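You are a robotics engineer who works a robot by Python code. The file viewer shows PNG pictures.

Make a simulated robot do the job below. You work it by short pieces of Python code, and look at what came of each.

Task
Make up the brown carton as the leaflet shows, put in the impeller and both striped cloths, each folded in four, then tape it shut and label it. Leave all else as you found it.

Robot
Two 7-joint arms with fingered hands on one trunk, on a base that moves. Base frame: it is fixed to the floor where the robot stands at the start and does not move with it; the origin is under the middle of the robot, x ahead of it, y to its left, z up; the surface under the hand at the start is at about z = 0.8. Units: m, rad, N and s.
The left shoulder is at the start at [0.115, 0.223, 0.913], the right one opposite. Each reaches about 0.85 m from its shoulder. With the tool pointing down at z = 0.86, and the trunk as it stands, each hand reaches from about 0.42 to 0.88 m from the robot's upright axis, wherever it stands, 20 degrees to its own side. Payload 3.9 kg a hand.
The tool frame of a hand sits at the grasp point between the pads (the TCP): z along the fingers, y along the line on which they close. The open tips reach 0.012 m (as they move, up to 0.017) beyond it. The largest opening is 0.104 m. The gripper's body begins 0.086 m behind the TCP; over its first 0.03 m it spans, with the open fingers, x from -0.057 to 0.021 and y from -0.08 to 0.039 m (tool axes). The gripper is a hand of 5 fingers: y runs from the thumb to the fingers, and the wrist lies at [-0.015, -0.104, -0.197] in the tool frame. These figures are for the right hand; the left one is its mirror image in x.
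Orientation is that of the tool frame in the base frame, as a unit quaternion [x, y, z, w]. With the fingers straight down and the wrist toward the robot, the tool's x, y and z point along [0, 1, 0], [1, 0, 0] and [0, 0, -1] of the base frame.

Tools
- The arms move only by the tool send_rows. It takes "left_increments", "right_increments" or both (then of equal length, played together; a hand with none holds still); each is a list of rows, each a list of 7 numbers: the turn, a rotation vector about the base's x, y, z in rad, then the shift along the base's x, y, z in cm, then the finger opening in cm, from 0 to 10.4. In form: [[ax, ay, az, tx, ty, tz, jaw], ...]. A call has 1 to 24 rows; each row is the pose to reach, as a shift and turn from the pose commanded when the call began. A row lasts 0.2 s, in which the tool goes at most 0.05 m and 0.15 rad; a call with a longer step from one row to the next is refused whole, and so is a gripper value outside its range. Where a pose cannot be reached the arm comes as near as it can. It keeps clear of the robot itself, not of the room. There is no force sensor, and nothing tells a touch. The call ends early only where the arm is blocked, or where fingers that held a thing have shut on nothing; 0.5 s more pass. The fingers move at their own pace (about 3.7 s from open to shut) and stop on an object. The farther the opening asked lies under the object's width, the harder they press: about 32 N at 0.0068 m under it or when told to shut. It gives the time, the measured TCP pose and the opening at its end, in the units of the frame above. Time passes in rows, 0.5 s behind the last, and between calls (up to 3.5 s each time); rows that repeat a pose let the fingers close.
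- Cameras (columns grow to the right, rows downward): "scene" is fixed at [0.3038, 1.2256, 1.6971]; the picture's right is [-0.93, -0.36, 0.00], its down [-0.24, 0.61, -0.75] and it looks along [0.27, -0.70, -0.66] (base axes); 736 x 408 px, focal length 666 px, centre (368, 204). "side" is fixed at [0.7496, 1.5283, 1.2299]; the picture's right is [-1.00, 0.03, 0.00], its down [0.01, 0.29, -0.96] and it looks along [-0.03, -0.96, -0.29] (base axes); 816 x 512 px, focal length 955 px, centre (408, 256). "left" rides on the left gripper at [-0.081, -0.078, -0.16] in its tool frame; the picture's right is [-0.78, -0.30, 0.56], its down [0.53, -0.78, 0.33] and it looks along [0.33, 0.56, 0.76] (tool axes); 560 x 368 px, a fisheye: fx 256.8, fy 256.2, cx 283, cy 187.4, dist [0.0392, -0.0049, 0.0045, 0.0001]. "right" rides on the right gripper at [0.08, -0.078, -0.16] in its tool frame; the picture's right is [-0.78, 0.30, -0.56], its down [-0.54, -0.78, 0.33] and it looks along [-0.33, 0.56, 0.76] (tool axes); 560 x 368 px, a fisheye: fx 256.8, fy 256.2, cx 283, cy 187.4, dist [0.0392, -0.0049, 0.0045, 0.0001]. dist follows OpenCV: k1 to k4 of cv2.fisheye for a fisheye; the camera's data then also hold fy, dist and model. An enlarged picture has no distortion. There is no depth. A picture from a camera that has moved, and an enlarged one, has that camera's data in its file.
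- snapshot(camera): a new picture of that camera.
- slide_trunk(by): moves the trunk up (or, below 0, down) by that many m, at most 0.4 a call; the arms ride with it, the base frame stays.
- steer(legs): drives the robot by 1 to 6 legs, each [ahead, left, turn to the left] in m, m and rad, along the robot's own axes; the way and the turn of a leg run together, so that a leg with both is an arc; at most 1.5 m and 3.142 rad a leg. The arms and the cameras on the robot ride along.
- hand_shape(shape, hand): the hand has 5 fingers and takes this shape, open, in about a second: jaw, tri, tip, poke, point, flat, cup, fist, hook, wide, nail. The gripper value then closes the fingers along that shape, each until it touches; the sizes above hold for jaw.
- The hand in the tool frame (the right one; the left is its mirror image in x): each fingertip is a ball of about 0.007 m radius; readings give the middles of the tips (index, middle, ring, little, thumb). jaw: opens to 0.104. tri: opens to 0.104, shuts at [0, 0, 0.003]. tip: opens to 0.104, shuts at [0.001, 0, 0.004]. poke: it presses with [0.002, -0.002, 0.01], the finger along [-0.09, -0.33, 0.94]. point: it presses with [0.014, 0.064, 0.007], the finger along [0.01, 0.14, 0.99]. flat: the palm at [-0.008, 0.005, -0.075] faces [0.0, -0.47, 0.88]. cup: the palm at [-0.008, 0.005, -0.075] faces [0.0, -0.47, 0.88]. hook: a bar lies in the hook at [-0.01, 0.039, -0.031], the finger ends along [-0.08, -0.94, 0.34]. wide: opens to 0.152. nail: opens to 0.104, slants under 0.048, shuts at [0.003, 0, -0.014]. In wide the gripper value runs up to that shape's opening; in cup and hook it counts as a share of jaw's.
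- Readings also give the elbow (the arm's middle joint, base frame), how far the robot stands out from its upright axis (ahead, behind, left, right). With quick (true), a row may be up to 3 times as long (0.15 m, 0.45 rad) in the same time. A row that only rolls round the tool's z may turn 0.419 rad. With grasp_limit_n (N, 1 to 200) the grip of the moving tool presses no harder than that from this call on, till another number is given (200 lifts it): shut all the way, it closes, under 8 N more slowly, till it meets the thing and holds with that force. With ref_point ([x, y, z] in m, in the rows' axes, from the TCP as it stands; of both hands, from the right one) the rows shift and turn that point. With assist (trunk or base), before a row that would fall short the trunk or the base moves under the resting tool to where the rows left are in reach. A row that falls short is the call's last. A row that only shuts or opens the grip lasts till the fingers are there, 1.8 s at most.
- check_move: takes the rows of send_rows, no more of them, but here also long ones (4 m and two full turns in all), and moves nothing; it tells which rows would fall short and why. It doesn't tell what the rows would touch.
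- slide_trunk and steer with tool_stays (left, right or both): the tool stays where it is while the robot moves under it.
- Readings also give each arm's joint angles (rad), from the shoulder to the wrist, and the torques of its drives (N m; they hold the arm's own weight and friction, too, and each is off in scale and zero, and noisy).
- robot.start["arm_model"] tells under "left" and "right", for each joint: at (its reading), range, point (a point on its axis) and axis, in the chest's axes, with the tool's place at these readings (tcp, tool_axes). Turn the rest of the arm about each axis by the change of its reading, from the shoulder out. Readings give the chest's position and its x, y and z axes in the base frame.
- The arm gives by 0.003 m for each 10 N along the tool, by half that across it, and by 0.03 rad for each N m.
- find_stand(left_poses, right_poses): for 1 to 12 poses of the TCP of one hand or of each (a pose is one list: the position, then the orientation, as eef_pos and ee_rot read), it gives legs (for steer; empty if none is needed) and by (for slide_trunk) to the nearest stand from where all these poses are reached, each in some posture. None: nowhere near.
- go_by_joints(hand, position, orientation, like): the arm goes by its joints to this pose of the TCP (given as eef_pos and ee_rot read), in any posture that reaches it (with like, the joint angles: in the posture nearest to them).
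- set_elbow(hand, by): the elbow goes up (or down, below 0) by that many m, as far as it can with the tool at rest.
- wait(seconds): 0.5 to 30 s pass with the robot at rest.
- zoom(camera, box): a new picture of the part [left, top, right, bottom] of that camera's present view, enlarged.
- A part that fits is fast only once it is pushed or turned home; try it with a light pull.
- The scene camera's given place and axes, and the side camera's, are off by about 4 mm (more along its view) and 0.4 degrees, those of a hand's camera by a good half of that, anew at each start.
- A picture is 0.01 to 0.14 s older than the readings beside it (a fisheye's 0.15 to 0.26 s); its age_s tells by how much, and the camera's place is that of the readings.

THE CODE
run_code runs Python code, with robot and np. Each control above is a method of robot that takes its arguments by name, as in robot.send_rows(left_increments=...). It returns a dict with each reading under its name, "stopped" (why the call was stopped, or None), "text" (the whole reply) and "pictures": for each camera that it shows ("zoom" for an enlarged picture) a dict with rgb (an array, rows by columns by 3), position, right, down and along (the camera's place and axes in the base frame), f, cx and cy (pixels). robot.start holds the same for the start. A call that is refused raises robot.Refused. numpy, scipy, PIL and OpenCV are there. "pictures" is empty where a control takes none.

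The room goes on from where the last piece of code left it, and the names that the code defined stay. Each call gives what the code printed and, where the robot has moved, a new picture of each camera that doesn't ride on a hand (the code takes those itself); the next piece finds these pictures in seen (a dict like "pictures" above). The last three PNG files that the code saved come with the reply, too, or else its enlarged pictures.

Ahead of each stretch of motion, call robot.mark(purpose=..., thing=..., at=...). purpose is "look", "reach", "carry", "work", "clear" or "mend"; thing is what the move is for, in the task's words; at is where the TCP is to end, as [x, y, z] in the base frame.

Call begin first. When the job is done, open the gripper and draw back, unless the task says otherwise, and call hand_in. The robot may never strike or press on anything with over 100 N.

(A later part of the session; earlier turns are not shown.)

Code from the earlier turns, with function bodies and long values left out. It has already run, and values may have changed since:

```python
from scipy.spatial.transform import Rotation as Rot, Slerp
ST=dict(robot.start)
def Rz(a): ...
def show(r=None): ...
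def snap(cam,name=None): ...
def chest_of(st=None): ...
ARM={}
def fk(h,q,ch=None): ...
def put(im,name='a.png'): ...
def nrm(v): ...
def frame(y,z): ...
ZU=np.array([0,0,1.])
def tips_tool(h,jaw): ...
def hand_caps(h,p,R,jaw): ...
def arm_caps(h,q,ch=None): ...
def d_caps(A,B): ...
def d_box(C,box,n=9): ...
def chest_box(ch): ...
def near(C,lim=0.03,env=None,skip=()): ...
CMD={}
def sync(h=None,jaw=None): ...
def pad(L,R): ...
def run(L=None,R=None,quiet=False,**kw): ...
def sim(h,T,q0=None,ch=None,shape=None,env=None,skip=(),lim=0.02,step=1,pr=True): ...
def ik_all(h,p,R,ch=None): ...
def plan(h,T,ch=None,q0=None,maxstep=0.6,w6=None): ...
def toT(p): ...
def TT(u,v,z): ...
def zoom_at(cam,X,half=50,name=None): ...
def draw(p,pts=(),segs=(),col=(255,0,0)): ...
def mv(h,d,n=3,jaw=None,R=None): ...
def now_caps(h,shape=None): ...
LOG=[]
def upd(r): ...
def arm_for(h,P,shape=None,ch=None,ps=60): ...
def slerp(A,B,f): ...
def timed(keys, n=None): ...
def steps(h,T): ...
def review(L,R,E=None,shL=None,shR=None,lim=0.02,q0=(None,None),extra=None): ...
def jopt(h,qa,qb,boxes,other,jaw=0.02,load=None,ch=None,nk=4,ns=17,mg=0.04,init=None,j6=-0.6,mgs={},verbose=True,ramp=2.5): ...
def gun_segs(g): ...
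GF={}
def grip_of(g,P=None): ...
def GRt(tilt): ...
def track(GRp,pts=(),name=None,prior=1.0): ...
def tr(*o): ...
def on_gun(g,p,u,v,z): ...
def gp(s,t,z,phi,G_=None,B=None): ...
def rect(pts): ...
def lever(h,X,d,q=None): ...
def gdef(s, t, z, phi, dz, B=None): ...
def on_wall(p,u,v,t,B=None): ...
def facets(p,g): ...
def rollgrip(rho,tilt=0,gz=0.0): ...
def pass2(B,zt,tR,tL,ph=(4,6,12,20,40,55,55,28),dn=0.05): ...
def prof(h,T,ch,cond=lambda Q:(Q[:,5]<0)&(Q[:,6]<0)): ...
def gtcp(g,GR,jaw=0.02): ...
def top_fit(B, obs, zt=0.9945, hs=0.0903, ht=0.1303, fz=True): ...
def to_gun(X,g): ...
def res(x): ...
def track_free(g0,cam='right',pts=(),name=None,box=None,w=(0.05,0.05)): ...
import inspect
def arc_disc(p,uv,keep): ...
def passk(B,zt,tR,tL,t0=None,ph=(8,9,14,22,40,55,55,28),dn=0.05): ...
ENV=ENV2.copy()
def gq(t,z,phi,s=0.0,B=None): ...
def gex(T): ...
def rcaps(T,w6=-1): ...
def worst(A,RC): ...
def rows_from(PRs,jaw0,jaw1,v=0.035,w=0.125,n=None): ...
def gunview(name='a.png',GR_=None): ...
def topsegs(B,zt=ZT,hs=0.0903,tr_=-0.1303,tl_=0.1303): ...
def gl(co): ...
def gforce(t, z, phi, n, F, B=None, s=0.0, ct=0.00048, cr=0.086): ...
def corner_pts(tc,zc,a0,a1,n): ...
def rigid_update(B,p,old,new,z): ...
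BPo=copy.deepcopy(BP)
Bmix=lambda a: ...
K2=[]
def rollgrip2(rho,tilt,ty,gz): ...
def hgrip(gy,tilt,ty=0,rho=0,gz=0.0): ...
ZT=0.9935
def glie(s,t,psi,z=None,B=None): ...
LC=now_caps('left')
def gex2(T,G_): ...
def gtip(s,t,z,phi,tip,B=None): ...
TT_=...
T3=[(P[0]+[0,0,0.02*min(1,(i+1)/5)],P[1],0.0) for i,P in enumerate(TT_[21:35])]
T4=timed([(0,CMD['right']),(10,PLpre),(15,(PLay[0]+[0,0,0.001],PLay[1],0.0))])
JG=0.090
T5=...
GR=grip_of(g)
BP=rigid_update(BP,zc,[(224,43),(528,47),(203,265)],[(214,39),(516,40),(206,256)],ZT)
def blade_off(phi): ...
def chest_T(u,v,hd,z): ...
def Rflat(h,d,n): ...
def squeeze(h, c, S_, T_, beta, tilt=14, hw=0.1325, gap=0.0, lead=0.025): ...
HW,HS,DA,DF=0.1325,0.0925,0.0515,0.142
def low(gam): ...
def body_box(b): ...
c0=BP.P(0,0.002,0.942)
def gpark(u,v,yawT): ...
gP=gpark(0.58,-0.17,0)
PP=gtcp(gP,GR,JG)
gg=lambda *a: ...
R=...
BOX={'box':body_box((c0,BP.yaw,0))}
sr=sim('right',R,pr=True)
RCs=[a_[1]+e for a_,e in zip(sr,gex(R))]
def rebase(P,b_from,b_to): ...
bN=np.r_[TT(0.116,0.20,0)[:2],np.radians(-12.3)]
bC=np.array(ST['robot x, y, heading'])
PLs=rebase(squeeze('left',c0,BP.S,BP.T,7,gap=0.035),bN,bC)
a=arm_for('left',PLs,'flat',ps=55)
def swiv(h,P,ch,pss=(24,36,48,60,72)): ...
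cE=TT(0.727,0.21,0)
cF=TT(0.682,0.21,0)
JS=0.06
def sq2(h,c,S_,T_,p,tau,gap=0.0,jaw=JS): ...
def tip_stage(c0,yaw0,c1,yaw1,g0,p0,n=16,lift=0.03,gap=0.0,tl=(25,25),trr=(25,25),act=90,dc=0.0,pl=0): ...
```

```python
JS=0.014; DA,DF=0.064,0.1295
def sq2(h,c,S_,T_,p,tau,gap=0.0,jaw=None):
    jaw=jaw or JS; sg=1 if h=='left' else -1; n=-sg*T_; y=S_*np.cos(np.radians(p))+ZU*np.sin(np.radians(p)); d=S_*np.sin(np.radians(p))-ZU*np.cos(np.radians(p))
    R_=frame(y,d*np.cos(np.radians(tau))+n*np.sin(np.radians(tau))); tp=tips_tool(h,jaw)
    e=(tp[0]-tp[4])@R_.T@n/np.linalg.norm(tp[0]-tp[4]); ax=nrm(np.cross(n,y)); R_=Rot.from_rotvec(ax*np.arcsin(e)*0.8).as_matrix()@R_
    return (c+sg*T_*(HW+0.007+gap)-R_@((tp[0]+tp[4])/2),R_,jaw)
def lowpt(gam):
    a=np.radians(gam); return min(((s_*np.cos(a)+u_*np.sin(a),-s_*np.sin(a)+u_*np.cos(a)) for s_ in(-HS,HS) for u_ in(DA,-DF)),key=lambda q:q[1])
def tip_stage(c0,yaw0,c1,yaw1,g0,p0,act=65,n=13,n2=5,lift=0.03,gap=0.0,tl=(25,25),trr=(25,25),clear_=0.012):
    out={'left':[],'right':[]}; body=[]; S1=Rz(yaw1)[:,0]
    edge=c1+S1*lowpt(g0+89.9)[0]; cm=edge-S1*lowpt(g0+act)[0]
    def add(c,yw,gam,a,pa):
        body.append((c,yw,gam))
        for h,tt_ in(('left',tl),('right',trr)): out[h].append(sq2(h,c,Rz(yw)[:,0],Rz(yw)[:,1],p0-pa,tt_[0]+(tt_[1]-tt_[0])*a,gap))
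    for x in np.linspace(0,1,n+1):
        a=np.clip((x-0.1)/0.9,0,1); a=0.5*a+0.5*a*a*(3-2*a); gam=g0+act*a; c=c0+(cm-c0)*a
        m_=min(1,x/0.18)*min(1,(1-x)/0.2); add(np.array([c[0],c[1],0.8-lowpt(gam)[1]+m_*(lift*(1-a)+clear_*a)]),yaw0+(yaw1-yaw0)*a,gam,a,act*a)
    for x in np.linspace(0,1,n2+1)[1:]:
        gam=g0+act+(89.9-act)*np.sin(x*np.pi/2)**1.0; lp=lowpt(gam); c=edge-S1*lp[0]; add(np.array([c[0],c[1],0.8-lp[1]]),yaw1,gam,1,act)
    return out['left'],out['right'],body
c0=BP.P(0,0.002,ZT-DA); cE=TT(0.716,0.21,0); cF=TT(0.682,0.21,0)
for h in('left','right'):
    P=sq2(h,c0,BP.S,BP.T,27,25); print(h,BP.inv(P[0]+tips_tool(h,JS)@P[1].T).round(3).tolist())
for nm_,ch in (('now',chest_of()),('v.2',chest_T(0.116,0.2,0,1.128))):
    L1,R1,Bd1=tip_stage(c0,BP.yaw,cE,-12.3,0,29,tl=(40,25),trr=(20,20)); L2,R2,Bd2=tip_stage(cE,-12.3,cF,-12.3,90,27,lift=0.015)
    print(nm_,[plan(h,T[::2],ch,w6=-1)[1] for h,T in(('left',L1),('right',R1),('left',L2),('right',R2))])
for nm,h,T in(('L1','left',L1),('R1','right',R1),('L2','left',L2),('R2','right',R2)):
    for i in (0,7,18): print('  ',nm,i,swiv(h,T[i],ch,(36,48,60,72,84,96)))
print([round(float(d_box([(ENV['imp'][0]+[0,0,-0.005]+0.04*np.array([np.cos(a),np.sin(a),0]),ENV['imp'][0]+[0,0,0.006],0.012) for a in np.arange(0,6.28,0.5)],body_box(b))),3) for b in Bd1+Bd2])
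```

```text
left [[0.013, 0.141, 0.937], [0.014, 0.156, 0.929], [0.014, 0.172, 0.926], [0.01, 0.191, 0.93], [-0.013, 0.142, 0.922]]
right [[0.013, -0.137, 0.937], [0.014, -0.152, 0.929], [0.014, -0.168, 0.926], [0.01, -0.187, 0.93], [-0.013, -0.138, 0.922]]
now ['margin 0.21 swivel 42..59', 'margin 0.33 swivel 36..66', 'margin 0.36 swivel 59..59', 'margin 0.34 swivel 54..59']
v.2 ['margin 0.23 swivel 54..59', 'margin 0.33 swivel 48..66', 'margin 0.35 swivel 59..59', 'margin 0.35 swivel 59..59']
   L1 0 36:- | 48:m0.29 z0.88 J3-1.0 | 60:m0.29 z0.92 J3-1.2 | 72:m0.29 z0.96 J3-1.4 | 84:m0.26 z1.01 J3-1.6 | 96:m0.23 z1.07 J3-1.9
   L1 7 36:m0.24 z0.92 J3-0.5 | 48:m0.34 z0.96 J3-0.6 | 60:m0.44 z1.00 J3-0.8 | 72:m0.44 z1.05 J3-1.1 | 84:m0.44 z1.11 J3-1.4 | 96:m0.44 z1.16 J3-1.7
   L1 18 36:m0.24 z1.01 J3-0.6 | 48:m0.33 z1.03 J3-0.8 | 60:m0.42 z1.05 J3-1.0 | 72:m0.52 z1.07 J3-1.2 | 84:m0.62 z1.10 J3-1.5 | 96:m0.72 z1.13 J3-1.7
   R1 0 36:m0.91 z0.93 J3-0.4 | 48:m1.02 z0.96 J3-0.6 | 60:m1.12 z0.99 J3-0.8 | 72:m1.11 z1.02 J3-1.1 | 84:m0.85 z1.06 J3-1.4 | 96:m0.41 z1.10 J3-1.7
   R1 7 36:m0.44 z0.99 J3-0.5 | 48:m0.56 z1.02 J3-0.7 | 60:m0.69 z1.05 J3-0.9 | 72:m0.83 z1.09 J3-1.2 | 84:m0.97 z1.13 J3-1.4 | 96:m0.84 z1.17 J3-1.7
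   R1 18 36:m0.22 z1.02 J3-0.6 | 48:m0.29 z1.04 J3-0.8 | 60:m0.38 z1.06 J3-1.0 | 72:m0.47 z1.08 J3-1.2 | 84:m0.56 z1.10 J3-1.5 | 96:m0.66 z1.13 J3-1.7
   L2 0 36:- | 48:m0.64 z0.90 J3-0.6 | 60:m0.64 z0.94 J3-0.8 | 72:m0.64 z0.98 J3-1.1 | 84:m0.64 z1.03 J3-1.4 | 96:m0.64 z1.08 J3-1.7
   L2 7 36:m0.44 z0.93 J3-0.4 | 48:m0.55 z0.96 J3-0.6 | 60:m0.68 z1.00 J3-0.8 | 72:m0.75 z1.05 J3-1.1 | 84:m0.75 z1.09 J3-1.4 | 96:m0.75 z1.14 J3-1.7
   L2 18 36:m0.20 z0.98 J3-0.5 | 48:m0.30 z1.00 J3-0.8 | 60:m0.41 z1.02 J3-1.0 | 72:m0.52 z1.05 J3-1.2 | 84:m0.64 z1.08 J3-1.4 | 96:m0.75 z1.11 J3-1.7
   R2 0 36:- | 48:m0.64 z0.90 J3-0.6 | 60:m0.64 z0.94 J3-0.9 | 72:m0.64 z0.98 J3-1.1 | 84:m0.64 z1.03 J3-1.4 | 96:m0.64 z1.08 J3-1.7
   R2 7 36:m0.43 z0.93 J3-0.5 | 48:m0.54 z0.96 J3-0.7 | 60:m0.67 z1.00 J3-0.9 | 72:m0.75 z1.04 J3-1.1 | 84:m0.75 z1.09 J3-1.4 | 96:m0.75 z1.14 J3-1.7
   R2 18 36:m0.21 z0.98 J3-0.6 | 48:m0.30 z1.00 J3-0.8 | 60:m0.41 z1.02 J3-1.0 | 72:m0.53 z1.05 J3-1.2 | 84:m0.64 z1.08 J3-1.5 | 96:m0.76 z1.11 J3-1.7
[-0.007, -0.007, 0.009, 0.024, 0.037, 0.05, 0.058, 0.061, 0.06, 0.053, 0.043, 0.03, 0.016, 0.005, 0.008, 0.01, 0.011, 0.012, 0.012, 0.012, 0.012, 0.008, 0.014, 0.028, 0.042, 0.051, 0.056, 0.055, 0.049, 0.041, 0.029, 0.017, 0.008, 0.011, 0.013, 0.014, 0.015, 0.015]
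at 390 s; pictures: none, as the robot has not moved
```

```python
cE=TT(0.721,0.215,0); cF=TT(0.686,0.21,0)
PLs=sq2('left',c0,BP.S,BP.T,29,40,gap=0.03)
Qs,ms,el_,ps=ik_all('left',PLs[0],PLs[1]); k=np.where(Qs[:,5]<0)[0]; k=k[np.abs(ps[k]-70).argmin()]; qb=Qs[k]; print(qb.round(2),ms[k],el_[k])
E0=mv('left',[0,0,0.035],n=3); qa=sim('left',E0,pr=False)[-1][0]
bx={'box':body_box((c0,BP.yaw,0)),'leaflet':ENV['leaflet'],'table':ENV['table']}
PRs,Q=jopt('left',qa,qb,bx,RCs[24],jaw=0.02,mg=0.04,mgs={'table':0.06})
Lm=rows_from(PRs,0.0,JS); print(len(Lm))
L=[CMD['left']]*9+E0+Lm; L=L+[L[-1]]*(len(R)-len(L)); print(len(L),len(R))
sl,sr,dm=review(L,R,bx,extra=gex(R))
print(np.array([np.r_[BP.inv(p[0])] for p in Lm[::3]]).round(3)); print(np.array([a_[0] for a_ in sl[9::4]]).round(2))
print([round(float(d_box(a_[1],bx['box'])),3) for a_ in sl[9:]])
```

```text
[ 1.09  0.39 -1.51  2.16 -0.34 -1.91  2.17] 0.0960575469552134 [0.5485 0.5102 0.9605]
cost 0.98 {'box': 0.027, 'leaflet': 0.061} margin 0.10 J6max -1.11
23
37 37
left n 37 ikerr 0.0001 margin 0.29 q [ 0.32  0.03 -0.78  2.16 -0.85 -1.38  1.43] {'table': (-0.054, 36)}
right n 37 ikerr 0.0000 margin 0.34 q [ 0.76  1.36 -0.82  1.7   1.25 -0.84  0.52] {}
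 arms (0.039, 'cam', 'roll') row 0
 chest 0.128 steps (np.float64(0.022), np.float64(0.12)) (np.float64(0.032), np.float64(0.141))
  left {'box': (-0.017, 0), 'table': (-0.054, 36)}
  right {'table': (0.002, 36)}
[[0.068 0.065 1.033]
 [0.065 0.123 1.049]
 [0.069 0.166 1.042]
 [0.071 0.192 1.02 ]
 [0.069 0.201 0.99 ]
 [0.064 0.205 0.958]
 [0.043 0.204 0.929]
 [0.006 0.179 0.928]]
[[ 0.98  0.12 -0.31  1.09  1.79 -1.13 -0.99]
 [ 1.06  0.23 -0.4   1.23  1.73 -1.16 -0.74]
 [ 1.23  0.53 -0.69  1.53  1.56 -1.21 -0.14]
 [ 1.44  0.71 -1.04  1.78  1.31 -1.21  0.49]
 [ 1.55  0.72 -1.34  2.01  0.85 -1.33  1.23]
 [ 1.28  0.67 -1.39  2.21  0.21 -1.59  1.76]
 [ 0.46  0.16 -0.88  2.17 -0.72 -1.52  1.51]]
[-0.006, 0.01, 0.018, 0.023, 0.031, 0.037, 0.04, 0.042, 0.042, 0.042, 0.043, 0.045, 0.045, 0.045, 0.044, 0.043, 0.043, 0.045, 0.051, 0.055, 0.057, 0.053, 0.046, 0.038, 0.032, 0.029, 0.029, 0.029]
at 390 s; pictures: none, as the robot has not moved
```

```python
def swiv2(h,P,ch,pss=(48,60,72,84,96)):
    s_=ik_all(h,P[0],P[1],ch)
    if s_ is None: return 'unreach'
    Qs,ms,el_,ps=s_; o=[]
    for p_ in pss:
        k=np.where((Qs[:,5]<0)&(np.abs(ps-p_)<3.1))[0]
        o.append('%d:-'%p_ if not len(k) else '%d:m%.2f z%.2f J4 %.1f J6%.1f'%(p_,ms[k[0]],el_[k[0]][2],Qs[k[0],3],Qs[k[0],5]))
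    return ' | '.join(o)
for nm_,ch in (('now',chest_of()),('v.2',chest_T(0.116,0.2,0,1.128)),('v.15',chest_T(0.116,0.15,-5,1.128))):
    for tau in (40,55):
        for p0 in (29,15):
            print(nm_,tau,p0,swiv2('left',sq2('left',c0,BP.S,BP.T,p0,tau,0.01),ch))
```

```text
now 40 29 48:m0.28 z0.88 J4 2.1 J6-1.7 | 60:m0.19 z0.92 J4 2.1 J6-1.8 | 72:m0.11 z0.96 J4 2.1 J6-1.9 | 84:m0.07 z1.01 J4 2.1 J6-1.9 | 96:m0.05 z1.06 J4 2.1 J6-2.0
now 40 15 48:m0.19 z0.89 J4 2.1 J6-1.8 | 60:m0.15 z0.93 J4 2.1 J6-1.9 | 72:m0.14 z0.98 J4 2.1 J6-1.9 | 84:m0.15 z1.03 J4 2.1 J6-1.9 | 96:m0.19 z1.09 J4 2.1 J6-1.8
now 55 29 48:- | 60:m0.38 z0.90 J4 2.1 J6-1.5 | 72:m0.38 z0.95 J4 2.1 J6-1.6 | 84:m0.30 z0.99 J4 2.1 J6-1.7 | 96:m0.23 z1.04 J4 2.1 J6-1.8
now 55 15 48:m0.34 z0.88 J4 2.2 J6-1.5 | 60:m0.34 z0.92 J4 2.2 J6-1.6 | 72:m0.34 z0.96 J4 2.2 J6-1.6 | 84:m0.34 z1.01 J4 2.2 J6-1.7 | 96:m0.19 z1.06 J4 2.2 J6-1.7
v.2 40 29 48:m0.26 z0.88 J4 2.3 J6-1.5 | 60:m0.26 z0.92 J4 2.3 J6-1.6 | 72:m0.26 z0.96 J4 2.3 J6-1.7 | 84:m0.26 z1.01 J4 2.3 J6-1.7 | 96:m0.23 z1.06 J4 2.3 J6-1.8
v.2 40 15 48:m0.24 z0.89 J4 2.3 J6-1.6 | 60:m0.24 z0.93 J4 2.3 J6-1.7 | 72:m0.24 z0.98 J4 2.3 J6-1.7 | 84:m0.24 z1.04 J4 2.3 J6-1.7 | 96:m0.24 z1.09 J4 2.3 J6-1.6
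v.2 55 29 48:- | 60:m0.27 z0.91 J4 2.2 J6-1.2 | 72:m0.27 z0.95 J4 2.2 J6-1.3 | 84:m0.27 z1.00 J4 2.2 J6-1.4 | 96:m0.27 z1.04 J4 2.2 J6-1.5
v.2 55 15 48:m0.23 z0.88 J4 2.3 J6-1.3 | 60:m0.23 z0.92 J4 2.3 J6-1.3 | 72:m0.23 z0.97 J4 2.3 J6-1.4 | 84:m0.23 z1.02 J4 2.3 J6-1.4 | 96:m0.23 z1.07 J4 2.3 J6-1.4
v.15 40 29 48:m0.14 z0.88 J4 2.4 J6-1.4 | 60:m0.14 z0.92 J4 2.4 J6-1.5 | 72:m0.14 z0.96 J4 2.4 J6-1.6 | 84:m0.14 z1.02 J4 2.4 J6-1.7 | 96:m0.14 z1.07 J4 2.4 J6-1.7
v.15 40 15 48:m0.12 z0.89 J4 2.4 J6-1.6 | 60:m0.12 z0.93 J4 2.4 J6-1.6 | 72:m0.12 z0.98 J4 2.4 J6-1.6 | 84:m0.12 z1.04 J4 2.4 J6-1.6 | 96:m0.12 z1.09 J4 2.4 J6-1.6
v.15 55 29 48:m0.18 z0.87 J4 2.3 J6-1.0 | 60:m0.18 z0.91 J4 2.3 J6-1.1 | 72:m0.18 z0.95 J4 2.3 J6-1.2 | 84:m0.18 z1.00 J4 2.3 J6-1.3 | 96:m0.18 z1.05 J4 2.3 J6-1.4
v.15 55 15 48:m0.13 z0.88 J4 2.4 J6-1.1 | 60:m0.13 z0.92 J4 2.4 J6-1.2 | 72:m0.13 z0.97 J4 2.4 J6-1.2 | 84:m0.13 z1.02 J4 2.4 J6-1.3 | 96:m0.13 z1.07 J4 2.4 J6-1.3
at 390 s; pictures: none, as the robot has not moved
```

```python
for vb,hd,zc_ in ((0.302,-3.4,1.18),(0.22,0,1.18),(0.22,0,1.21)):
    ch=chest_T(0.116,vb,hd,zc_)
    L1,R1,Bd1=tip_stage(c0,BP.yaw,cE,-12.3,0,27,act=60,tl=(50,25),trr=(20,20)); L2,R2,Bd2=tip_stage(cE,-12.3,cF,-12.3,90,25,act=60,lift=0.015)
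    print(vb,zc_,[plan(h,T[::2],ch,w6=-1)[1] for h,T in(('left',L1),('right',R1),('left',L2),('right',R2))])
    for nm,h,T,ii in(('L1','left',L1,(0,18)),('R1','right',R1,(0,18)),('L2','left',L2,(0,))):
        for i in ii: print('  ',nm,i,swiv2(h,T[i],ch,(36,48,60,72,84)))
```

```text
0.302 1.18 ['margin 0.38 swivel 54..54', 'margin 0.33 swivel 36..54', 'margin 0.35 swivel 48..48', 'margin 0.35 swivel 48..48']
   L1 0 36:m0.55 z0.89 J4 2.0 J6-1.3 | 48:m0.55 z0.92 J4 2.0 J6-1.4 | 60:m0.48 z0.96 J4 2.0 J6-1.5 | 72:m0.39 z1.00 J4 2.0 J6-1.6 | 84:m0.31 z1.04 J4 2.0 J6-1.7
   L1 18 36:m0.42 z1.04 J4 0.9 J6-1.6 | 48:m0.49 z1.06 J4 0.9 J6-1.5 | 60:m0.58 z1.08 J4 0.9 J6-1.4 | 72:m0.67 z1.10 J4 0.9 J6-1.3 | 84:m0.75 z1.13 J4 0.9 J6-1.2
   R1 0 36:m0.90 z1.01 J4 1.0 J6-1.0 | 48:m0.93 z1.02 J4 1.0 J6-0.9 | 60:m0.88 z1.04 J4 1.0 J6-0.8 | 72:m0.64 z1.07 J4 1.0 J6-0.7 | 84:m0.36 z1.09 J4 1.0 J6-0.6
   R1 18 36:m0.43 z1.08 J4 0.6 J6-1.6 | 48:m0.48 z1.09 J4 0.6 J6-1.5 | 60:m0.54 z1.10 J4 0.6 J6-1.5 | 72:m0.60 z1.12 J4 0.6 J6-1.4 | 84:m0.60 z1.13 J4 0.6 J6-1.3
   L2 0 36:m0.77 z0.91 J4 1.7 J6-0.9 | 48:m0.79 z0.94 J4 1.7 J6-0.9 | 60:m0.79 z0.98 J4 1.7 J6-0.9 | 72:m0.79 z1.02 J4 1.7 J6-0.9 | 84:m0.79 z1.06 J4 1.7 J6-0.9
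0.22 1.18 ['margin 0.32 swivel 48..48', 'margin 0.38 swivel 42..59', 'margin 0.35 swivel 48..48', 'margin 0.34 swivel 48..48']
   L1 0 36:m0.44 z0.89 J4 2.1 J6-1.1 | 48:m0.44 z0.92 J4 2.1 J6-1.2 | 60:m0.44 z0.95 J4 2.1 J6-1.3 | 72:m0.44 z0.99 J4 2.1 J6-1.4 | 84:m0.44 z1.04 J4 2.1 J6-1.5
   L1 18 36:m0.41 z1.05 J4 0.9 J6-1.6 | 48:m0.49 z1.06 J4 0.9 J6-1.5 | 60:m0.57 z1.08 J4 0.9 J6-1.4 | 72:m0.66 z1.10 J4 0.9 J6-1.4 | 84:m0.75 z1.13 J4 0.9 J6-1.3
   R1 0 36:m0.88 z0.98 J4 1.2 J6-0.9 | 48:m0.98 z1.00 J4 1.2 J6-0.7 | 60:m1.07 z1.03 J4 1.2 J6-0.6 | 72:m0.92 z1.06 J4 1.2 J6-0.5 | 84:m0.63 z1.09 J4 1.2 J6-0.4
   R1 18 36:m0.38 z1.06 J4 0.8 J6-1.6 | 48:m0.45 z1.07 J4 0.8 J6-1.6 | 60:m0.52 z1.09 J4 0.8 J6-1.5 | 72:m0.60 z1.11 J4 0.8 J6-1.4 | 84:m0.69 z1.13 J4 0.8 J6-1.3
   L2 0 36:m0.81 z0.92 J4 1.7 J6-0.8 | 48:m0.81 z0.95 J4 1.7 J6-0.7 | 60:m0.81 z0.98 J4 1.7 J6-0.7 | 72:m0.81 z1.02 J4 1.7 J6-0.7 | 84:m0.81 z1.06 J4 1.7 J6-0.7
0.22 1.21 ['margin 0.38 swivel 48..48', 'margin 0.37 swivel 36..54', 'margin 0.36 swivel 42..42', 'margin 0.35 swivel 42..42']
   L1 0 36:m0.53 z0.92 J4 2.0 J6-1.0 | 48:m0.53 z0.95 J4 2.0 J6-1.2 | 60:m0.53 z0.98 J4 2.0 J6-1.3 | 72:m0.53 z1.02 J4 2.0 J6-1.4 | 84:m0.39 z1.06 J4 2.0 J6-1.5
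   L1 18 36:m0.49 z1.07 J4 0.8 J6-1.5 | 48:m0.56 z1.09 J4 0.8 J6-1.4 | 60:m0.63 z1.10 J4 0.8 J6-1.4 | 72:m0.71 z1.12 J4 0.8 J6-1.3 | 84:m0.74 z1.14 J4 0.8 J6-1.2
   R1 0 36:m0.85 z1.01 J4 1.1 J6-0.8 | 48:m0.95 z1.03 J4 1.1 J6-0.7 | 60:m1.03 z1.05 J4 1.1 J6-0.6 | 72:m0.82 z1.08 J4 1.1 J6-0.5 | 84:m0.51 z1.11 J4 1.1 J6-0.4
   R1 18 36:m0.46 z1.08 J4 0.7 J6-1.5 | 48:m0.52 z1.10 J4 0.7 J6-1.5 | 60:m0.59 z1.11 J4 0.7 J6-1.4 | 72:m0.66 z1.13 J4 0.7 J6-1.3 | 84:m0.68 z1.15 J4 0.7 J6-1.3
   L2 0 36:m0.82 z0.94 J4 1.6 J6-0.7 | 48:m0.89 z0.97 J4 1.6 J6-0.6 | 60:m0.89 z1.00 J4 1.6 J6-0.6 | 72:m0.89 z1.04 J4 1.6 J6-0.6 | 84:m0.89 z1.08 J4 1.6 J6-0.6
at 390 s; pictures: none, as the robot has not moved
```

```python
robot.mark(purpose='clear',thing='carton',at=(CMD['right'][0]+[0,0,0.065]).tolist())
r=upd(robot.slide_trunk(by=0.065)); show(); sync('left',0.0); sync('right',JG); print(CMD['right'][0],CMD['left'][0])
zc=zoom_at('scene',BPo.P(0,0,0.96),55); put(draw(zc,segs=topsegs(BP,ZT,hs=0.092)),'a.png'); z,g_=gunview('b.png')
```

```text
t 391.2 stopped None
left [0.7573, 0.084, 1.0562] [0.881, 0.023, -0.101, 0.461] w 0.0 q [0.934, 0.009, -0.12, 0.984, 1.616, -1.248, -1.054] el [0.512, 0.41, 1.005]
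right [0.6373, 0.1914, 1.1264] [-0.292, 0.693, -0.109, 0.65] w 0.1024 q [1.234, 0.572, -1.051, 2.129, 1.059, -0.927, -1.555] el [0.349, -0.177, 1.099]
base [0.1775, 0.2705, -0.274] chest [0.1562, 0.2761, 1.1923] [0.9633, -0.2669, -0.0298] trunk [-0.307, 0.084] [0.67, 0.36, 0.28, 0.46]
[0.6373 0.1914 1.1264] [0.7573 0.084  1.0562]
at 392 s; pictures: scene, side, a.png, b.png
```

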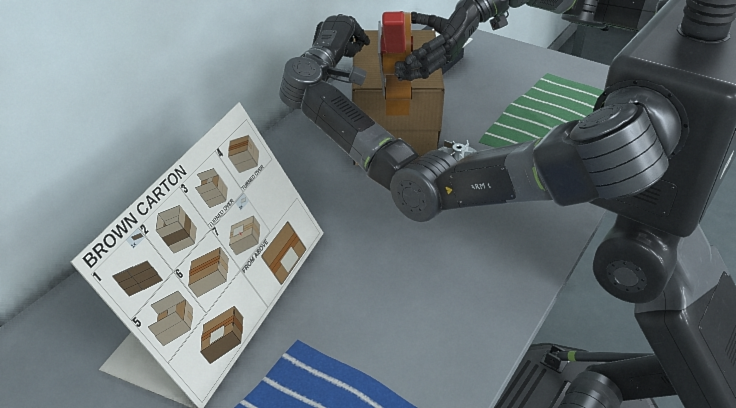

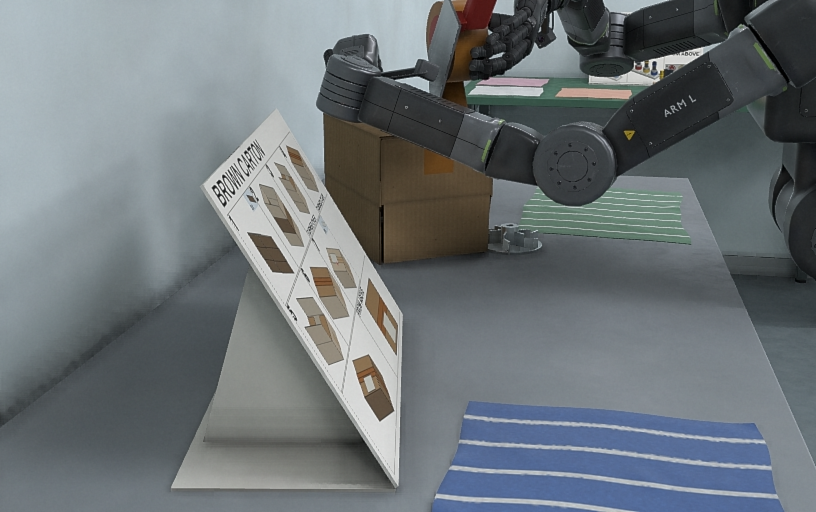

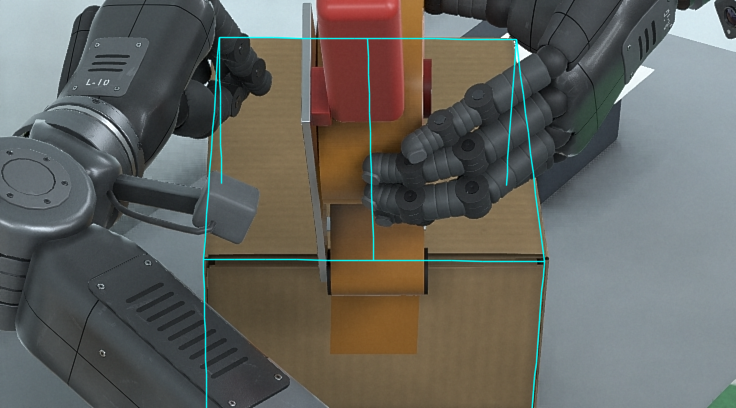

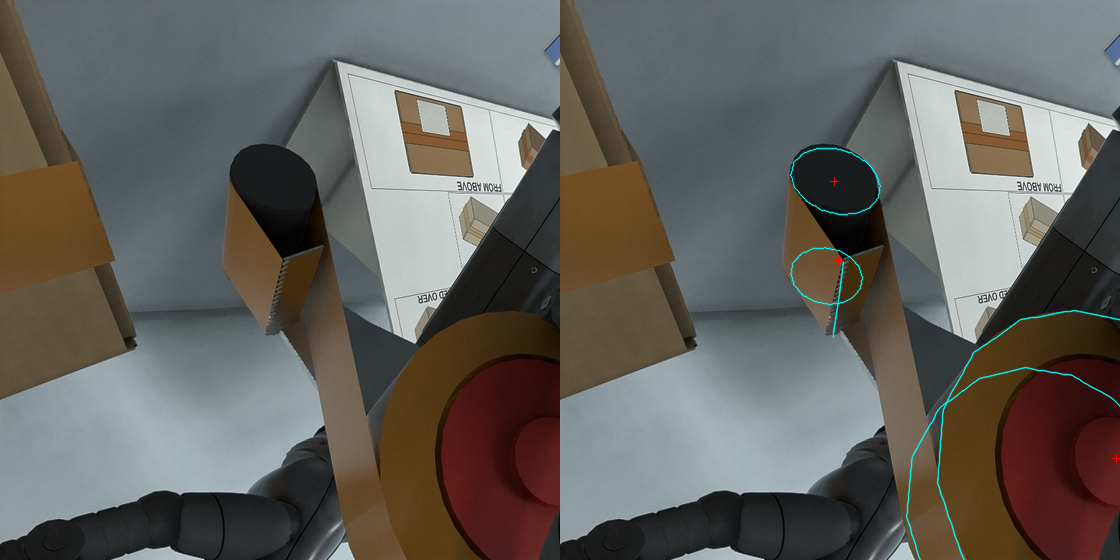

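```python
LC=now_caps('left')
R=timed([(0,CMD['right']),(4,gg(-0.03,0.17,1.17,33,5)),(11,gg(-0.06,0.05,1.18,-6,27)),(19,gg(-0.135,-0.085,1.13,-54,56)),(27,gg(-0.23,-0.19,1.0,-100,82)),(32,(PP[0]+[0,0,0.04],PP[1],JG)),(36,(PP[0]+[0,0,0.0005],PP[1],JG))])
sr=sim('right',R,pr=True); RCs=[a_[1]+e for a_,e in zip(sr,gex(R))]
PLs=sq2('left',c0,BP.S,BP.T,27,50,gap=0.03)
Qs,ms,el_,ps=ik_all('left',PLs[0],PLs[1]); k=np.where(Qs[:,5]<0)[0]; k=k[np.abs(ps[k]-60).argmin()]; qb=Qs[k]; print(qb.round(2),ms[k],el_[k])
PRs,Q=jopt('left',np.array(ST['left_joint angles']),qb,bx,RCs[20],jaw=0.02,mg=0.04,mgs={'table':0.06})
Lm=rows_from(PRs,0.0,JS); print(len(Lm))
L=[CMD['left']]*8+Lm; L=L+[L[-1]]*(len(R)-len(L)); print(len(L),len(R))
sl,sr,dm=review(L,R,bx,extra=gex(R))
print(np.array([np.r_[BP.inv(p[0])] for p in Lm[::3]]).round(3)); print(np.array([a_[0] for a_ in sl[9::4]]).round(2))
print([round(float(d_box(a_[1],bx['box'])),3) for a_ in sl[8:]]);print([round(float(d_box(a_[1],bx['box'])),3) for a_ in sr]); print([round(float(d_box(a_[1],ENV['block'])),3) for a_ in sr[26:]])
```

```text
right n 36 ikerr 0.0000 margin 0.38 q [ 0.51  1.2  -0.66  1.57  1.14 -0.8   0.45] {}
[ 0.72  0.48 -1.4   2.03 -0.64 -1.51  2.29] 0.4876888477920045 [0.4755 0.5573 0.9639]
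cost 0.78 {'box': 0.04, 'leaflet': 0.06} margin 0.41 J6max -1.25
25
36 36
left n 36 ikerr 0.0000 margin 0.41 q [ 0.14  0.16 -0.73  2.03 -0.87 -1.02  1.77] {'table': (0.008, 34)}
right n 36 ikerr 0.0000 margin 0.38 q [ 0.51  1.2  -0.66  1.57  1.14 -0.8   0.45] {}
 arms (0.041, 'cam', 'roll') row 0
 chest 0.137 steps (np.float64(0.021), np.float64(0.121)) (np.float64(0.032), np.float64(0.127))
  left {'table': (0.008, 34)}
  right {'table': (0.002, 35)}
[[ 0.069  0.062  1.057]
 [ 0.082  0.103  1.054]
 [ 0.099  0.139  1.046]
 [ 0.114  0.166  1.032]
 [ 0.12   0.179  1.007]
 [ 0.111  0.182  0.973]
 [ 0.088  0.197  0.939]
 [ 0.046  0.193  0.927]
 [-0.     0.176  0.929]]
[[ 0.97  0.16 -0.36  1.05  1.74 -1.16 -0.87]
 [ 1.04  0.38 -0.56  1.24  1.58 -1.17 -0.24]
 [ 1.14  0.56 -0.81  1.4   1.39 -1.16  0.38]
 [ 1.25  0.64 -1.1   1.59  1.07 -1.19  1.08]
 [ 1.2   0.6  -1.3   1.85  0.5  -1.44  1.78]
 [ 0.55  0.39 -0.98  2.02 -0.45 -1.48  1.82]
 [ 0.16  0.18 -0.76  2.03 -0.87 -1.05  1.79]]
[0.048, 0.047, 0.047, 0.046, 0.044, 0.042, 0.041, 0.04, 0.041, 0.04, 0.04, 0.04, 0.039, 0.039, 0.038, 0.038, 0.039, 0.043, 0.048, 0.051, 0.05, 0.045, 0.038, 0.032, 0.029, 0.029, 0.029, 0.029]
[0.034, 0.039, 0.046, 0.05, 0.05, 0.051, 0.053, 0.058, 0.064, 0.072, 0.08, 0.086, 0.092, 0.097, 0.101, 0.105, 0.108, 0.111, 0.11, 0.107, 0.099, 0.09, 0.078, 0.066, 0.055, 0.048, 0.046, 0.048, 0.051, 0.057, 0.064, 0.067, 0.067, 0.067, 0.067, 0.067]
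[0.111, 0.091, 0.074, 0.059, 0.052, 0.049, 0.047, 0.043, 0.041, 0.041]
at 392 s; pictures: none, as the robot has not moved
```

```python
Lp=timed([(0,CMD['left']),(7,CMD['left'])])+rows_from(PRs[:33],0.0,JS,n=29)
print(len(Lp),steps('left',Lp),BP.inv(Lp[-1][0]))
sl,sr,dm=review(Lp,R,bx,extra=gex(R)); assert dm>0.03
robot.mark(purpose='carry',thing='tape gun',at=PP[0].tolist())
r=run(L=Lp[:32],R=R[:32]); show()
z,g_=gunview('a.png'); print(toT(g_[0]))
```

```text
36 (np.float64(0.011), np.float64(0.086)) [0.0733 0.2002 0.9305]
left n 36 ikerr 0.0000 margin 0.41 q [ 0.84  0.5  -1.1   1.98 -0.03 -1.6   1.83] {}
right n 36 ikerr 0.0000 margin 0.38 q [ 0.51  1.2  -0.66  1.57  1.14 -0.8   0.45] {}
 arms (0.041, 'cam', 'roll') row 0
 chest 0.185 steps (np.float64(0.011), np.float64(0.086)) (np.float64(0.032), np.float64(0.127))
  left {}
  right {'table': (0.002, 35)}
left p [0.738  0.22   0.9506] err mm [-0.1 -1.3  0.9] deg [-0.1  0.  -0.2] w 0.014 q [0.806, 0.389, -0.756, 1.848, 0.23, -1.597, 1.361]
right p [ 0.5318 -0.2827  0.878 ] err mm [-0.5  1.   0.9] deg [ 0.1 -0.3  0.1] w 0.1016 q [0.888, 1.332, -1.089, 1.635, 1.25, -0.738, 0.538]
t 401.0 stopped None
left [0.738, 0.22, 0.9506] [0.625, 0.759, -0.083, 0.164] w 0.014 q [0.806, 0.389, -0.756, 1.848, 0.23, -1.597, 1.361] el [0.5, 0.529, 0.983]
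right [0.5318, -0.2827, 0.878] [0.828, 0.554, 0.066, -0.059] w 0.1016 q [0.888, 1.332, -1.089, 1.635, 1.25, -0.738, 0.538] el [0.124, -0.272, 1.138]
base [0.1775, 0.2705, -0.274] chest [0.1545, 0.2748, 1.1928] [0.9633, -0.2668, -0.0285] trunk [-0.307, 0.084] [0.6, 0.36, 0.41, 0.6]
[ 0.6396 -0.0644  0.8715]
at 401 s; pictures: scene, side, a.png
```

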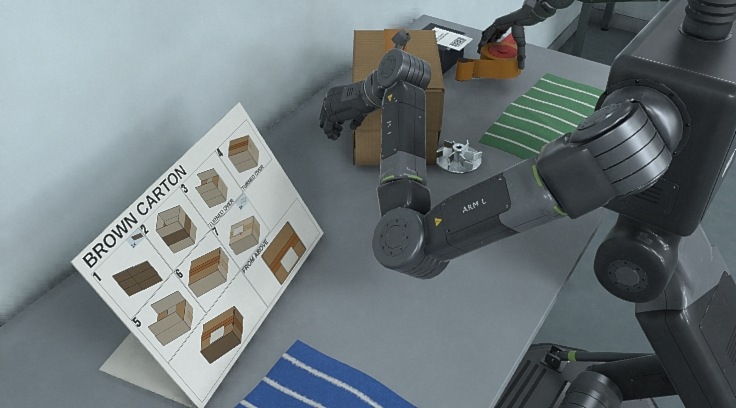

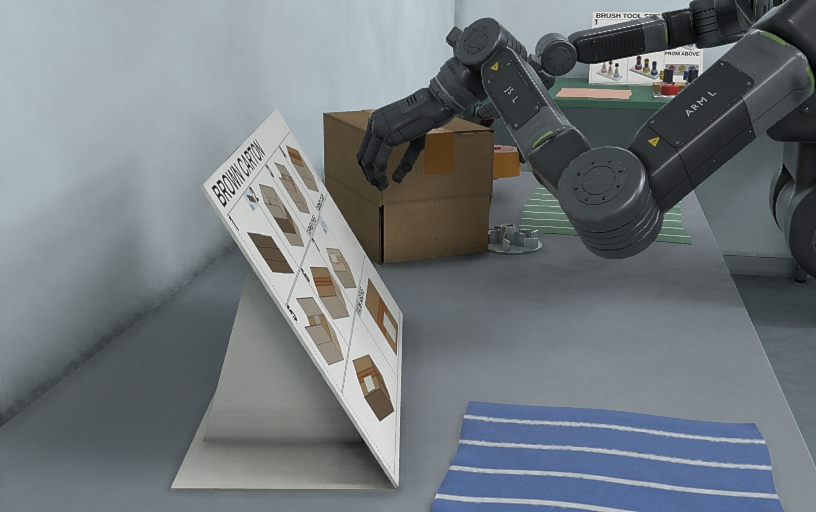

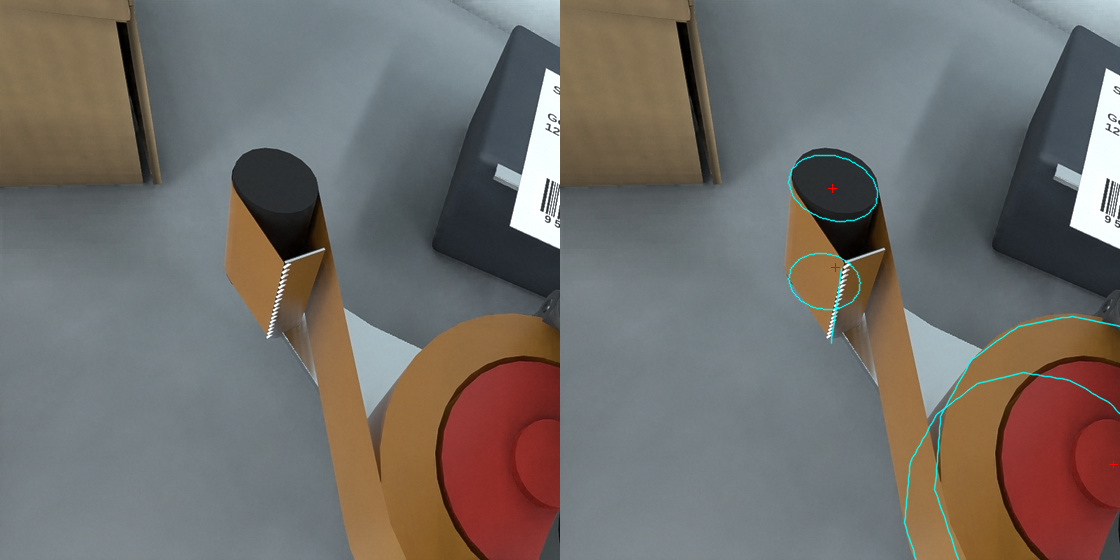

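```python
def jac(h,q,ch):
    p,R_,pts,axs=fk(h,q,ch); return p,R_,np.vstack([np.cross(axs,p-pts).T,axs.T])
def wsim(h,T,q0,ch,w,kc,P0=None,sub=2):
    q=np.array(q0,float); rg=ARM[h]['rg']; Wi=1/np.array(w,float); out=[]; prev=P0 or fk(h,q,ch)[:2]
    for P in T:
        for s_ in np.arange(1,sub+1)/sub:
            pt=prev[0]*(1-s_)+P[0]*s_; Rt=slerp(prev[1],P[1],s_)
            for it in range(3):
                p,R_,J=jac(h,q,ch); e=np.r_[pt-p,Rot.from_matrix(Rt@R_.T).as_rotvec()]
                Jp=(Wi[:,None]*J.T)@np.linalg.inv((J*Wi)@J.T+1e-6*np.eye(6)); dq=Jp@e
                if it==0:
                    x=(q-rg.mean(1))/(rg[:,1]-rg[:,0])*2; g_=-(kc[0]*x+kc[1]*np.sign(x)*np.maximum(0,np.abs(x)-0.6)**2*10)
                    dq=dq+(np.eye(7)-Jp@J)@(Wi*g_)
                q=q+dq
        out.append(q.copy()); prev=P
    return np.array(out)
tt_={r_['time_s']:i for i,r_ in enumerate(LOG)}; print(list(tt_)[-32:])
def at(t): return LOG[min(range(len(LOG)),key=lambda i:abs(LOG[i]['time_s']-t))]
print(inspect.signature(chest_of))
cases=[('right',R[:32],at(391.2),LOG[-1]),('left',Lp[:32],at(391.2),LOG[-1]),('right',T5,at(373),at(379.5)),('right',TT_[:21],at(352),at(357)),('right',T3,at(357),at(360)),('right',T4,at(360),at(364)),('right',K2,at(327),at(330))]
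def resw(x):
    w=np.exp(np.r_[x[:4],0,x[4:6]]); return np.array([wsim(h,T,a[h+'_joint angles'],chest_of(a),w,x[6:8])[-1][2]-b[h+'_joint angles'][2] for h,T,a,b in cases])
print(resw(np.zeros(8)).round(2))
for x in ([1,1,1,1,0,0,0,0],[2,2,2,0,0,0,0,0],[0,0,0,0,0,0,.01,0],[0,0,0,0,0,0,.03,0],[0,0,0,0,0,0,0,.03],[1,1,1,1,0,0,0.03,0.03]): print(x,resw(np.array(x,float)).round(2))
```

```text
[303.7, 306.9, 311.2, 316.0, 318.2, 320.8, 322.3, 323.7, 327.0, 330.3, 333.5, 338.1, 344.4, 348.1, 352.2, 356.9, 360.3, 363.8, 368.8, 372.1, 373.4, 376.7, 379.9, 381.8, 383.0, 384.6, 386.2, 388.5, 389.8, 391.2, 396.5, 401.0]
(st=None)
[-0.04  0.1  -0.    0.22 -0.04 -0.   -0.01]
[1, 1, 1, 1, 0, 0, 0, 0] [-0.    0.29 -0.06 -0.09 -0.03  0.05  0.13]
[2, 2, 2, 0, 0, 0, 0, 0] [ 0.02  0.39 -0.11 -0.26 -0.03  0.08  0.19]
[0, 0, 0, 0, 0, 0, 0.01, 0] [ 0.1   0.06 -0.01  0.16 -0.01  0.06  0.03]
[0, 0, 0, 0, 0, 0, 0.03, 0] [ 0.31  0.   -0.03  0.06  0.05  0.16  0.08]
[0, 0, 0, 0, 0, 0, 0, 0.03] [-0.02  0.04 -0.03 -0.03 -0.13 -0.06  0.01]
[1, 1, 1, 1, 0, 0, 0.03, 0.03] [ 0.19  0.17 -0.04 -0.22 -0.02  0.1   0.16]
at 401 s; pictures: none, as the robot has not moved
```

```python
best=min(((np.abs(resw(np.array([0,0,0,0,0,0,a_,b_]))).mean(),a_,b_) for a_ in (0,0.004,0.008) for b_ in (0.01,0.02,0.03))); print(best); KC=best[1:]
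def psim(h,T,q0=None,ch=None,shape=None,pr=True,env=None,lim=0.03):
    ch=ch or chest_of(); Q=wsim(h,T,ST[h+'_joint angles'] if q0 is None else q0,ch,np.ones(7),KC); rg=ARM[h]['rg']; out=[]; w={}
    for i,(q,P) in enumerate(zip(Q,T)):
        C=hand_caps(h,P[0],P[1],shape or min(P[2],0.104))+arm_caps(h,q,ch); out.append((q,C))
        for k,v in near(C,lim,env).items():
            if v<w.get(k,(9,))[0]: w[k]=(v,i)
    M=np.minimum(Q-rg[:,0],rg[:,1]-Q); e=max(np.linalg.norm(fk(h,q,ch)[0]-P[0]) for q,P in zip(Q,T)); i,j=np.unravel_index(M.argmin(),M.shape)
    if pr: print(h,'n',len(T),'ikerr %.4f margin %.2f (J%d row %d) elbow z min %.3f'%(e,M.min(),j+1,i,min(fk(h,q,ch)[2][3][2] for q in Q)),'q',Q[-1].round(2),w)
    return out
def review2(L,R,E=None,shL=None,shR=None,exR=None,exL=None,q0=(None,None),ch=None,lim=0.03):
    L,R=pad(L,R); n=len(L or R)
    sl=psim('left',L,q0[0],ch,shL,lim=lim) if L else [(None,now_caps('left',shL))]*n
    sr=psim('right',R,q0[1],ch,shR,lim=lim) if R else [(None,now_caps('right',shR))]*n
    if exR: sr=[(a[0],a[1]+e) for a,e in zip(sr,exR)]
    if exL: sl=[(a[0],a[1]+e) for a,e in zip(sl,exL)]
    d=[d_caps(a[1],b[1]) for a,b in zip(sl,sr)]; k=int(np.argmin(d)); cb=chest_box(ch or chest_of())
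    print(' arms %.3f row %d'%(d[k],k),'chest %.3f'%min(d_box(a[1][:16]+a[1][19:],cb) for a in sl+sr),'steps',L and [float(x) for x in steps('left',L)],R and [float(x) for x in steps('right',R)])
    for nm,b_ in (E or {}).items(): print(' ',nm,[(h,round(float(min(dd)),3),int(np.argmin(dd))) for h,s_ in(('L',sl),('R',sr)) for dd in [[d_box(a[1],b_) for a in s_]]])
    return sl,sr,min(d)
L1,R1,Bd1=tip_stage(c0,BP.yaw,cE,-12.3,0,27,act=60,tl=(50,25),trr=(20,20))
La=timed([(0,CMD['left']),(6,(PRs[34][0],PRs[34][1],JS)),(13,PLs)])
s_=psim('left',La+[L1[0]]+L1)
print([round(fk('left',a_[0])[2][3][2],3) for a_ in s_])
```

```text
(np.float64(0.03488440742107373), 0.004, 0.02)
left n 33 ikerr 0.0000 margin 0.24 (J6 row 27) elbow z min 0.903 q [ 1.12  0.18 -0.69  0.88  0.85 -1.53  0.83] {}
[np.float64(0.981), np.float64(0.973), np.float64(0.963), np.float64(0.953), np.float64(0.943), np.float64(0.935), np.float64(0.93), np.float64(0.924), np.float64(0.918), np.float64(0.913), np.float64(0.909), np.float64(0.906), np.float64(0.905), np.float64(0.904), np.float64(0.903), np.float64(0.905), np.float64(0.909), np.float64(0.914), np.float64(0.922), np.float64(0.931), np.float64(0.944), np.float64(0.957), np.float64(0.972), np.float64(0.987), np.float64(1.002), np.float64(1.015), np.float64(1.025), np.float64(1.033), np.float64(1.042), np.float64(1.048), np.float64(1.053), np.float64(1.056), np.float64(1.058)]
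at 401 s; pictures: none, as the robot has not moved
```

```python
PPd=(PP[0]+[0,0,0.0003],PP[1],JG)
R=timed([(0,CMD['right']),(4,PPd)])+[(PPd[0],PP[1],0.128)]*6+timed([(0,(PPd[0],PP[1],0.128)),(4,(PPd[0]+[0,0,0.05],PP[1],0.128))])
La=timed([(0,CMD['left']),(6,(PRs[34][0],PRs[34][1],JS)),(14,PLs)])
sl,sr,dm=review2(La,R,{'box':bx['box']})
robot.mark(purpose='clear',thing='tape gun',at=R[-1][0].tolist())
r=run(L=La,R=R); show()
z=zoom_at('right',gP[0]+gP[1]@np.array([-0.04,-0.07,0.025]),105); put(np.hstack([z['rgb'],draw(z,pts=[gP[0]+gP[1]@GF[k] for k in('roller','tipT','hub')],segs=gun_segs(gP))]),'a.png')
pl=snap('left'); put(draw(pl,segs=topsegs(BP,ZT,hs=0.092)),'b.png')
```

```text
left n 14 ikerr 0.0000 margin 0.42 (J6 row 0) elbow z min 0.905 q [ 0.39  0.37 -1.02  2.02 -0.78 -1.27  2.02] {}
right n 14 ikerr 0.0000 margin 0.88 (J4 row 13) elbow z min 1.118 q [ 0.89  1.32 -1.05  1.63  1.25 -0.78  0.53] {'table': (0.022, 4)}
 arms 0.326 row 13 chest 0.138 steps [0.011, 0.082] [0.017, 0.0]
  box [('L', 0.029, 13), ('R', 0.167, 4)]
left p [0.6502 0.1732 0.9308] err mm [-0.7 -0.9  1.5] deg [ 0.3  0.2 -0.1] w 0.016 q [0.426, 0.379, -1.058, 2.032, -0.764, -1.307, 2.035]
right p [ 0.5321 -0.2832  0.8875] err mm [-0.2  0.5  0.1] deg [-0.  -0.5  0.1] w 0.1284 q [0.89, 1.333, -1.063, 1.641, 1.255, -0.766, 0.531]
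t 404.9 stopped None
left [0.6502, 0.1732, 0.9308] [0.537, 0.692, -0.048, 0.48] w 0.016 q [0.426, 0.379, -1.058, 2.032, -0.764, -1.307, 2.035] el [0.405, 0.548, 0.909]
right [0.5321, -0.2832, 0.8875] [0.828, 0.554, 0.067, -0.057] w 0.1284 q [0.89, 1.333, -1.063, 1.641, 1.255, -0.766, 0.531] el [0.123, -0.272, 1.138]
base [0.1775, 0.2705, -0.274] chest [0.1534, 0.2753, 1.1924] [0.9633, -0.2669, -0.0276] trunk [-0.307, 0.084] [0.58, 0.36, 0.4, 0.6]
at 405 s; pictures: scene, side, a.png, b.png
```

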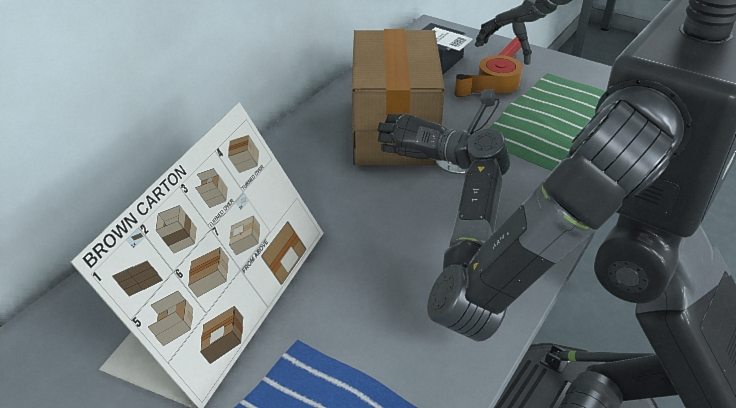

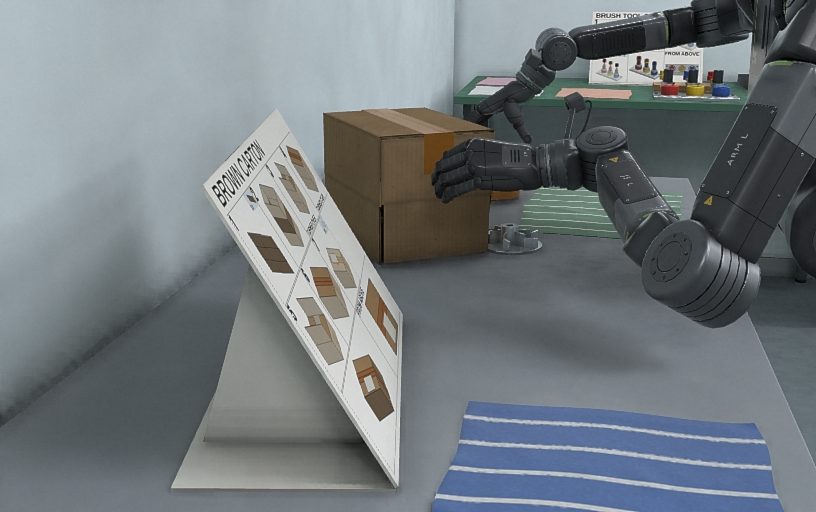

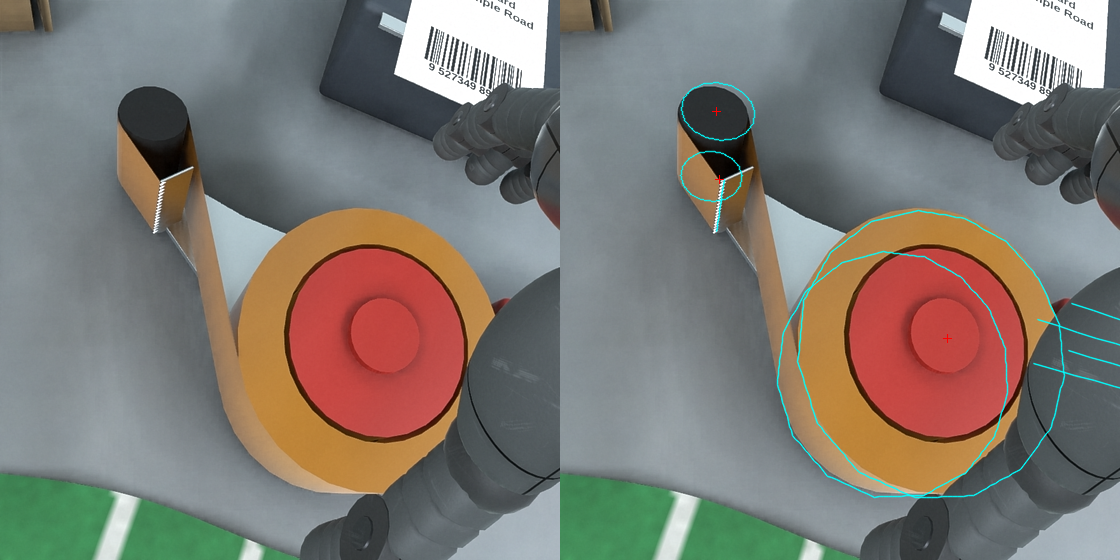

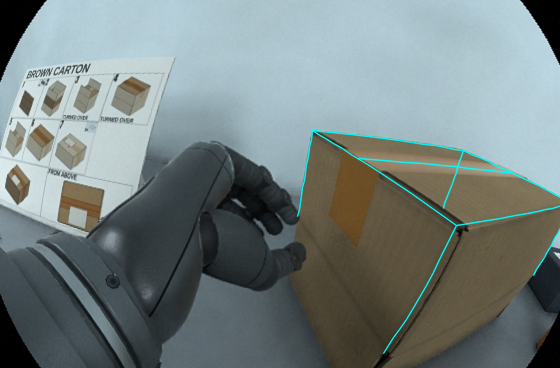

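```python
def gun_env(g): return {'gunroll':(g[0]+g[1]@np.array([-0.05,-0.075,0]),g[1],np.array([0.066,0.09,0.03])),'gunhandle':(g[0]+g[1]@np.array([-0.035,-0.23,0]),g[1],np.array([0.012,0.067,0.016]))}
ENV.update(gun_env(gP))
PRs_=sq2('right',c0,BP.S,BP.T,27,22,gap=0.03)
Qs,ms,el_,ps=ik_all('right',PRs_[0],PRs_[1]); k=np.where(Qs[:,5]<0)[0]; k=k[np.abs(ps[k]-55).argmin()]; qb=Qs[k]; print(qb.round(2),ms[k])
bx={'box':body_box((c0,BP.yaw,0)),**{k:ENV[k] for k in('block','gunroll','gunhandle','table')}}
PRs,Q=jopt('right',np.array(ST['right_joint angles']),qb,bx,now_caps('left'),jaw=0.06,mg=0.04)
Rm=rows_from(PRs,0.12,JS,n=21); Rm=[(p,R_,j) for (p,R_,_),j in zip(Rm,np.interp(np.arange(21),[0,16],[0.12,JS]))]
L1,R1,Bd1=tip_stage(c0,BP.yaw,cE,-12.3,0,27,act=60,tl=(50,25),trr=(22,22))
sl,sr,dm=review2(None,Rm,{'box':bx['box']})
print(np.array([BP.inv(p[0]) for p in Rm[::3]]).round(3))
sl,sr,dm=review2(L1,R1,None,q0=(None,sr[-1][0]))
for h,s_ in(('L',sl),('R',sr)): print(h,[round(float(d_box([c_ for i,c_ in enumerate(a_[1]) if i not in(1,9)],body_box(b))),3) for a_,b in zip(s_,Bd1)])
```

```text
[ 1.1   0.54 -0.77  0.63  2.05 -0.92 -0.9 ] 0.5979030175670166
cost 0.24 {'box': 0.04, 'block': 0.04, 'gunroll': 0.029, 'gunhandle': 0.062} margin 0.60 J6max -0.77
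right n 21 ikerr 0.0000 margin 0.60 (J4 row 20) elbow z min 1.060 q [ 1.08  0.52 -0.68  0.63  1.96 -0.95 -0.89] {'gunroll': (0.017, 0)}
 arms 0.273 row 20 chest 0.136 steps None [0.015, 0.048]
  box [('L', 0.028, 0), ('R', 0.029, 20)]
[[-0.265 -0.212  0.892]
 [-0.229 -0.214  0.913]
 [-0.188 -0.214  0.927]
 [-0.144 -0.209  0.928]
 [-0.099 -0.205  0.93 ]
 [-0.055 -0.201  0.932]
 [-0.016 -0.182  0.932]]
left n 19 ikerr 0.0000 margin 0.26 (J6 row 13) elbow z min 0.909 q [ 1.13  0.19 -0.72  0.87  0.88 -1.52  0.84] {}
right n 19 ikerr 0.0000 margin 0.52 (J6 row 13) elbow z min 1.043 q [ 1.36  0.33 -1.2   0.59  1.38 -1.38  0.5 ] {}
 arms 0.207 row 14 chest 0.154 steps [0.03, 0.141] [0.28, 0.839]
L [0.01, 0.01, 0.01, 0.01, 0.011, 0.011, 0.012, 0.012, 0.013, 0.013, 0.013, 0.014, 0.014, 0.014, 0.014, 0.014, 0.014, 0.014, 0.014]
R [0.012, 0.012, 0.012, 0.012, 0.012, 0.012, 0.012, 0.012, 0.012, 0.012, 0.012, 0.012, 0.012, 0.012, 0.012, 0.012, 0.012, 0.012, 0.012]
at 405 s; pictures: none, as the robot has not moved
```

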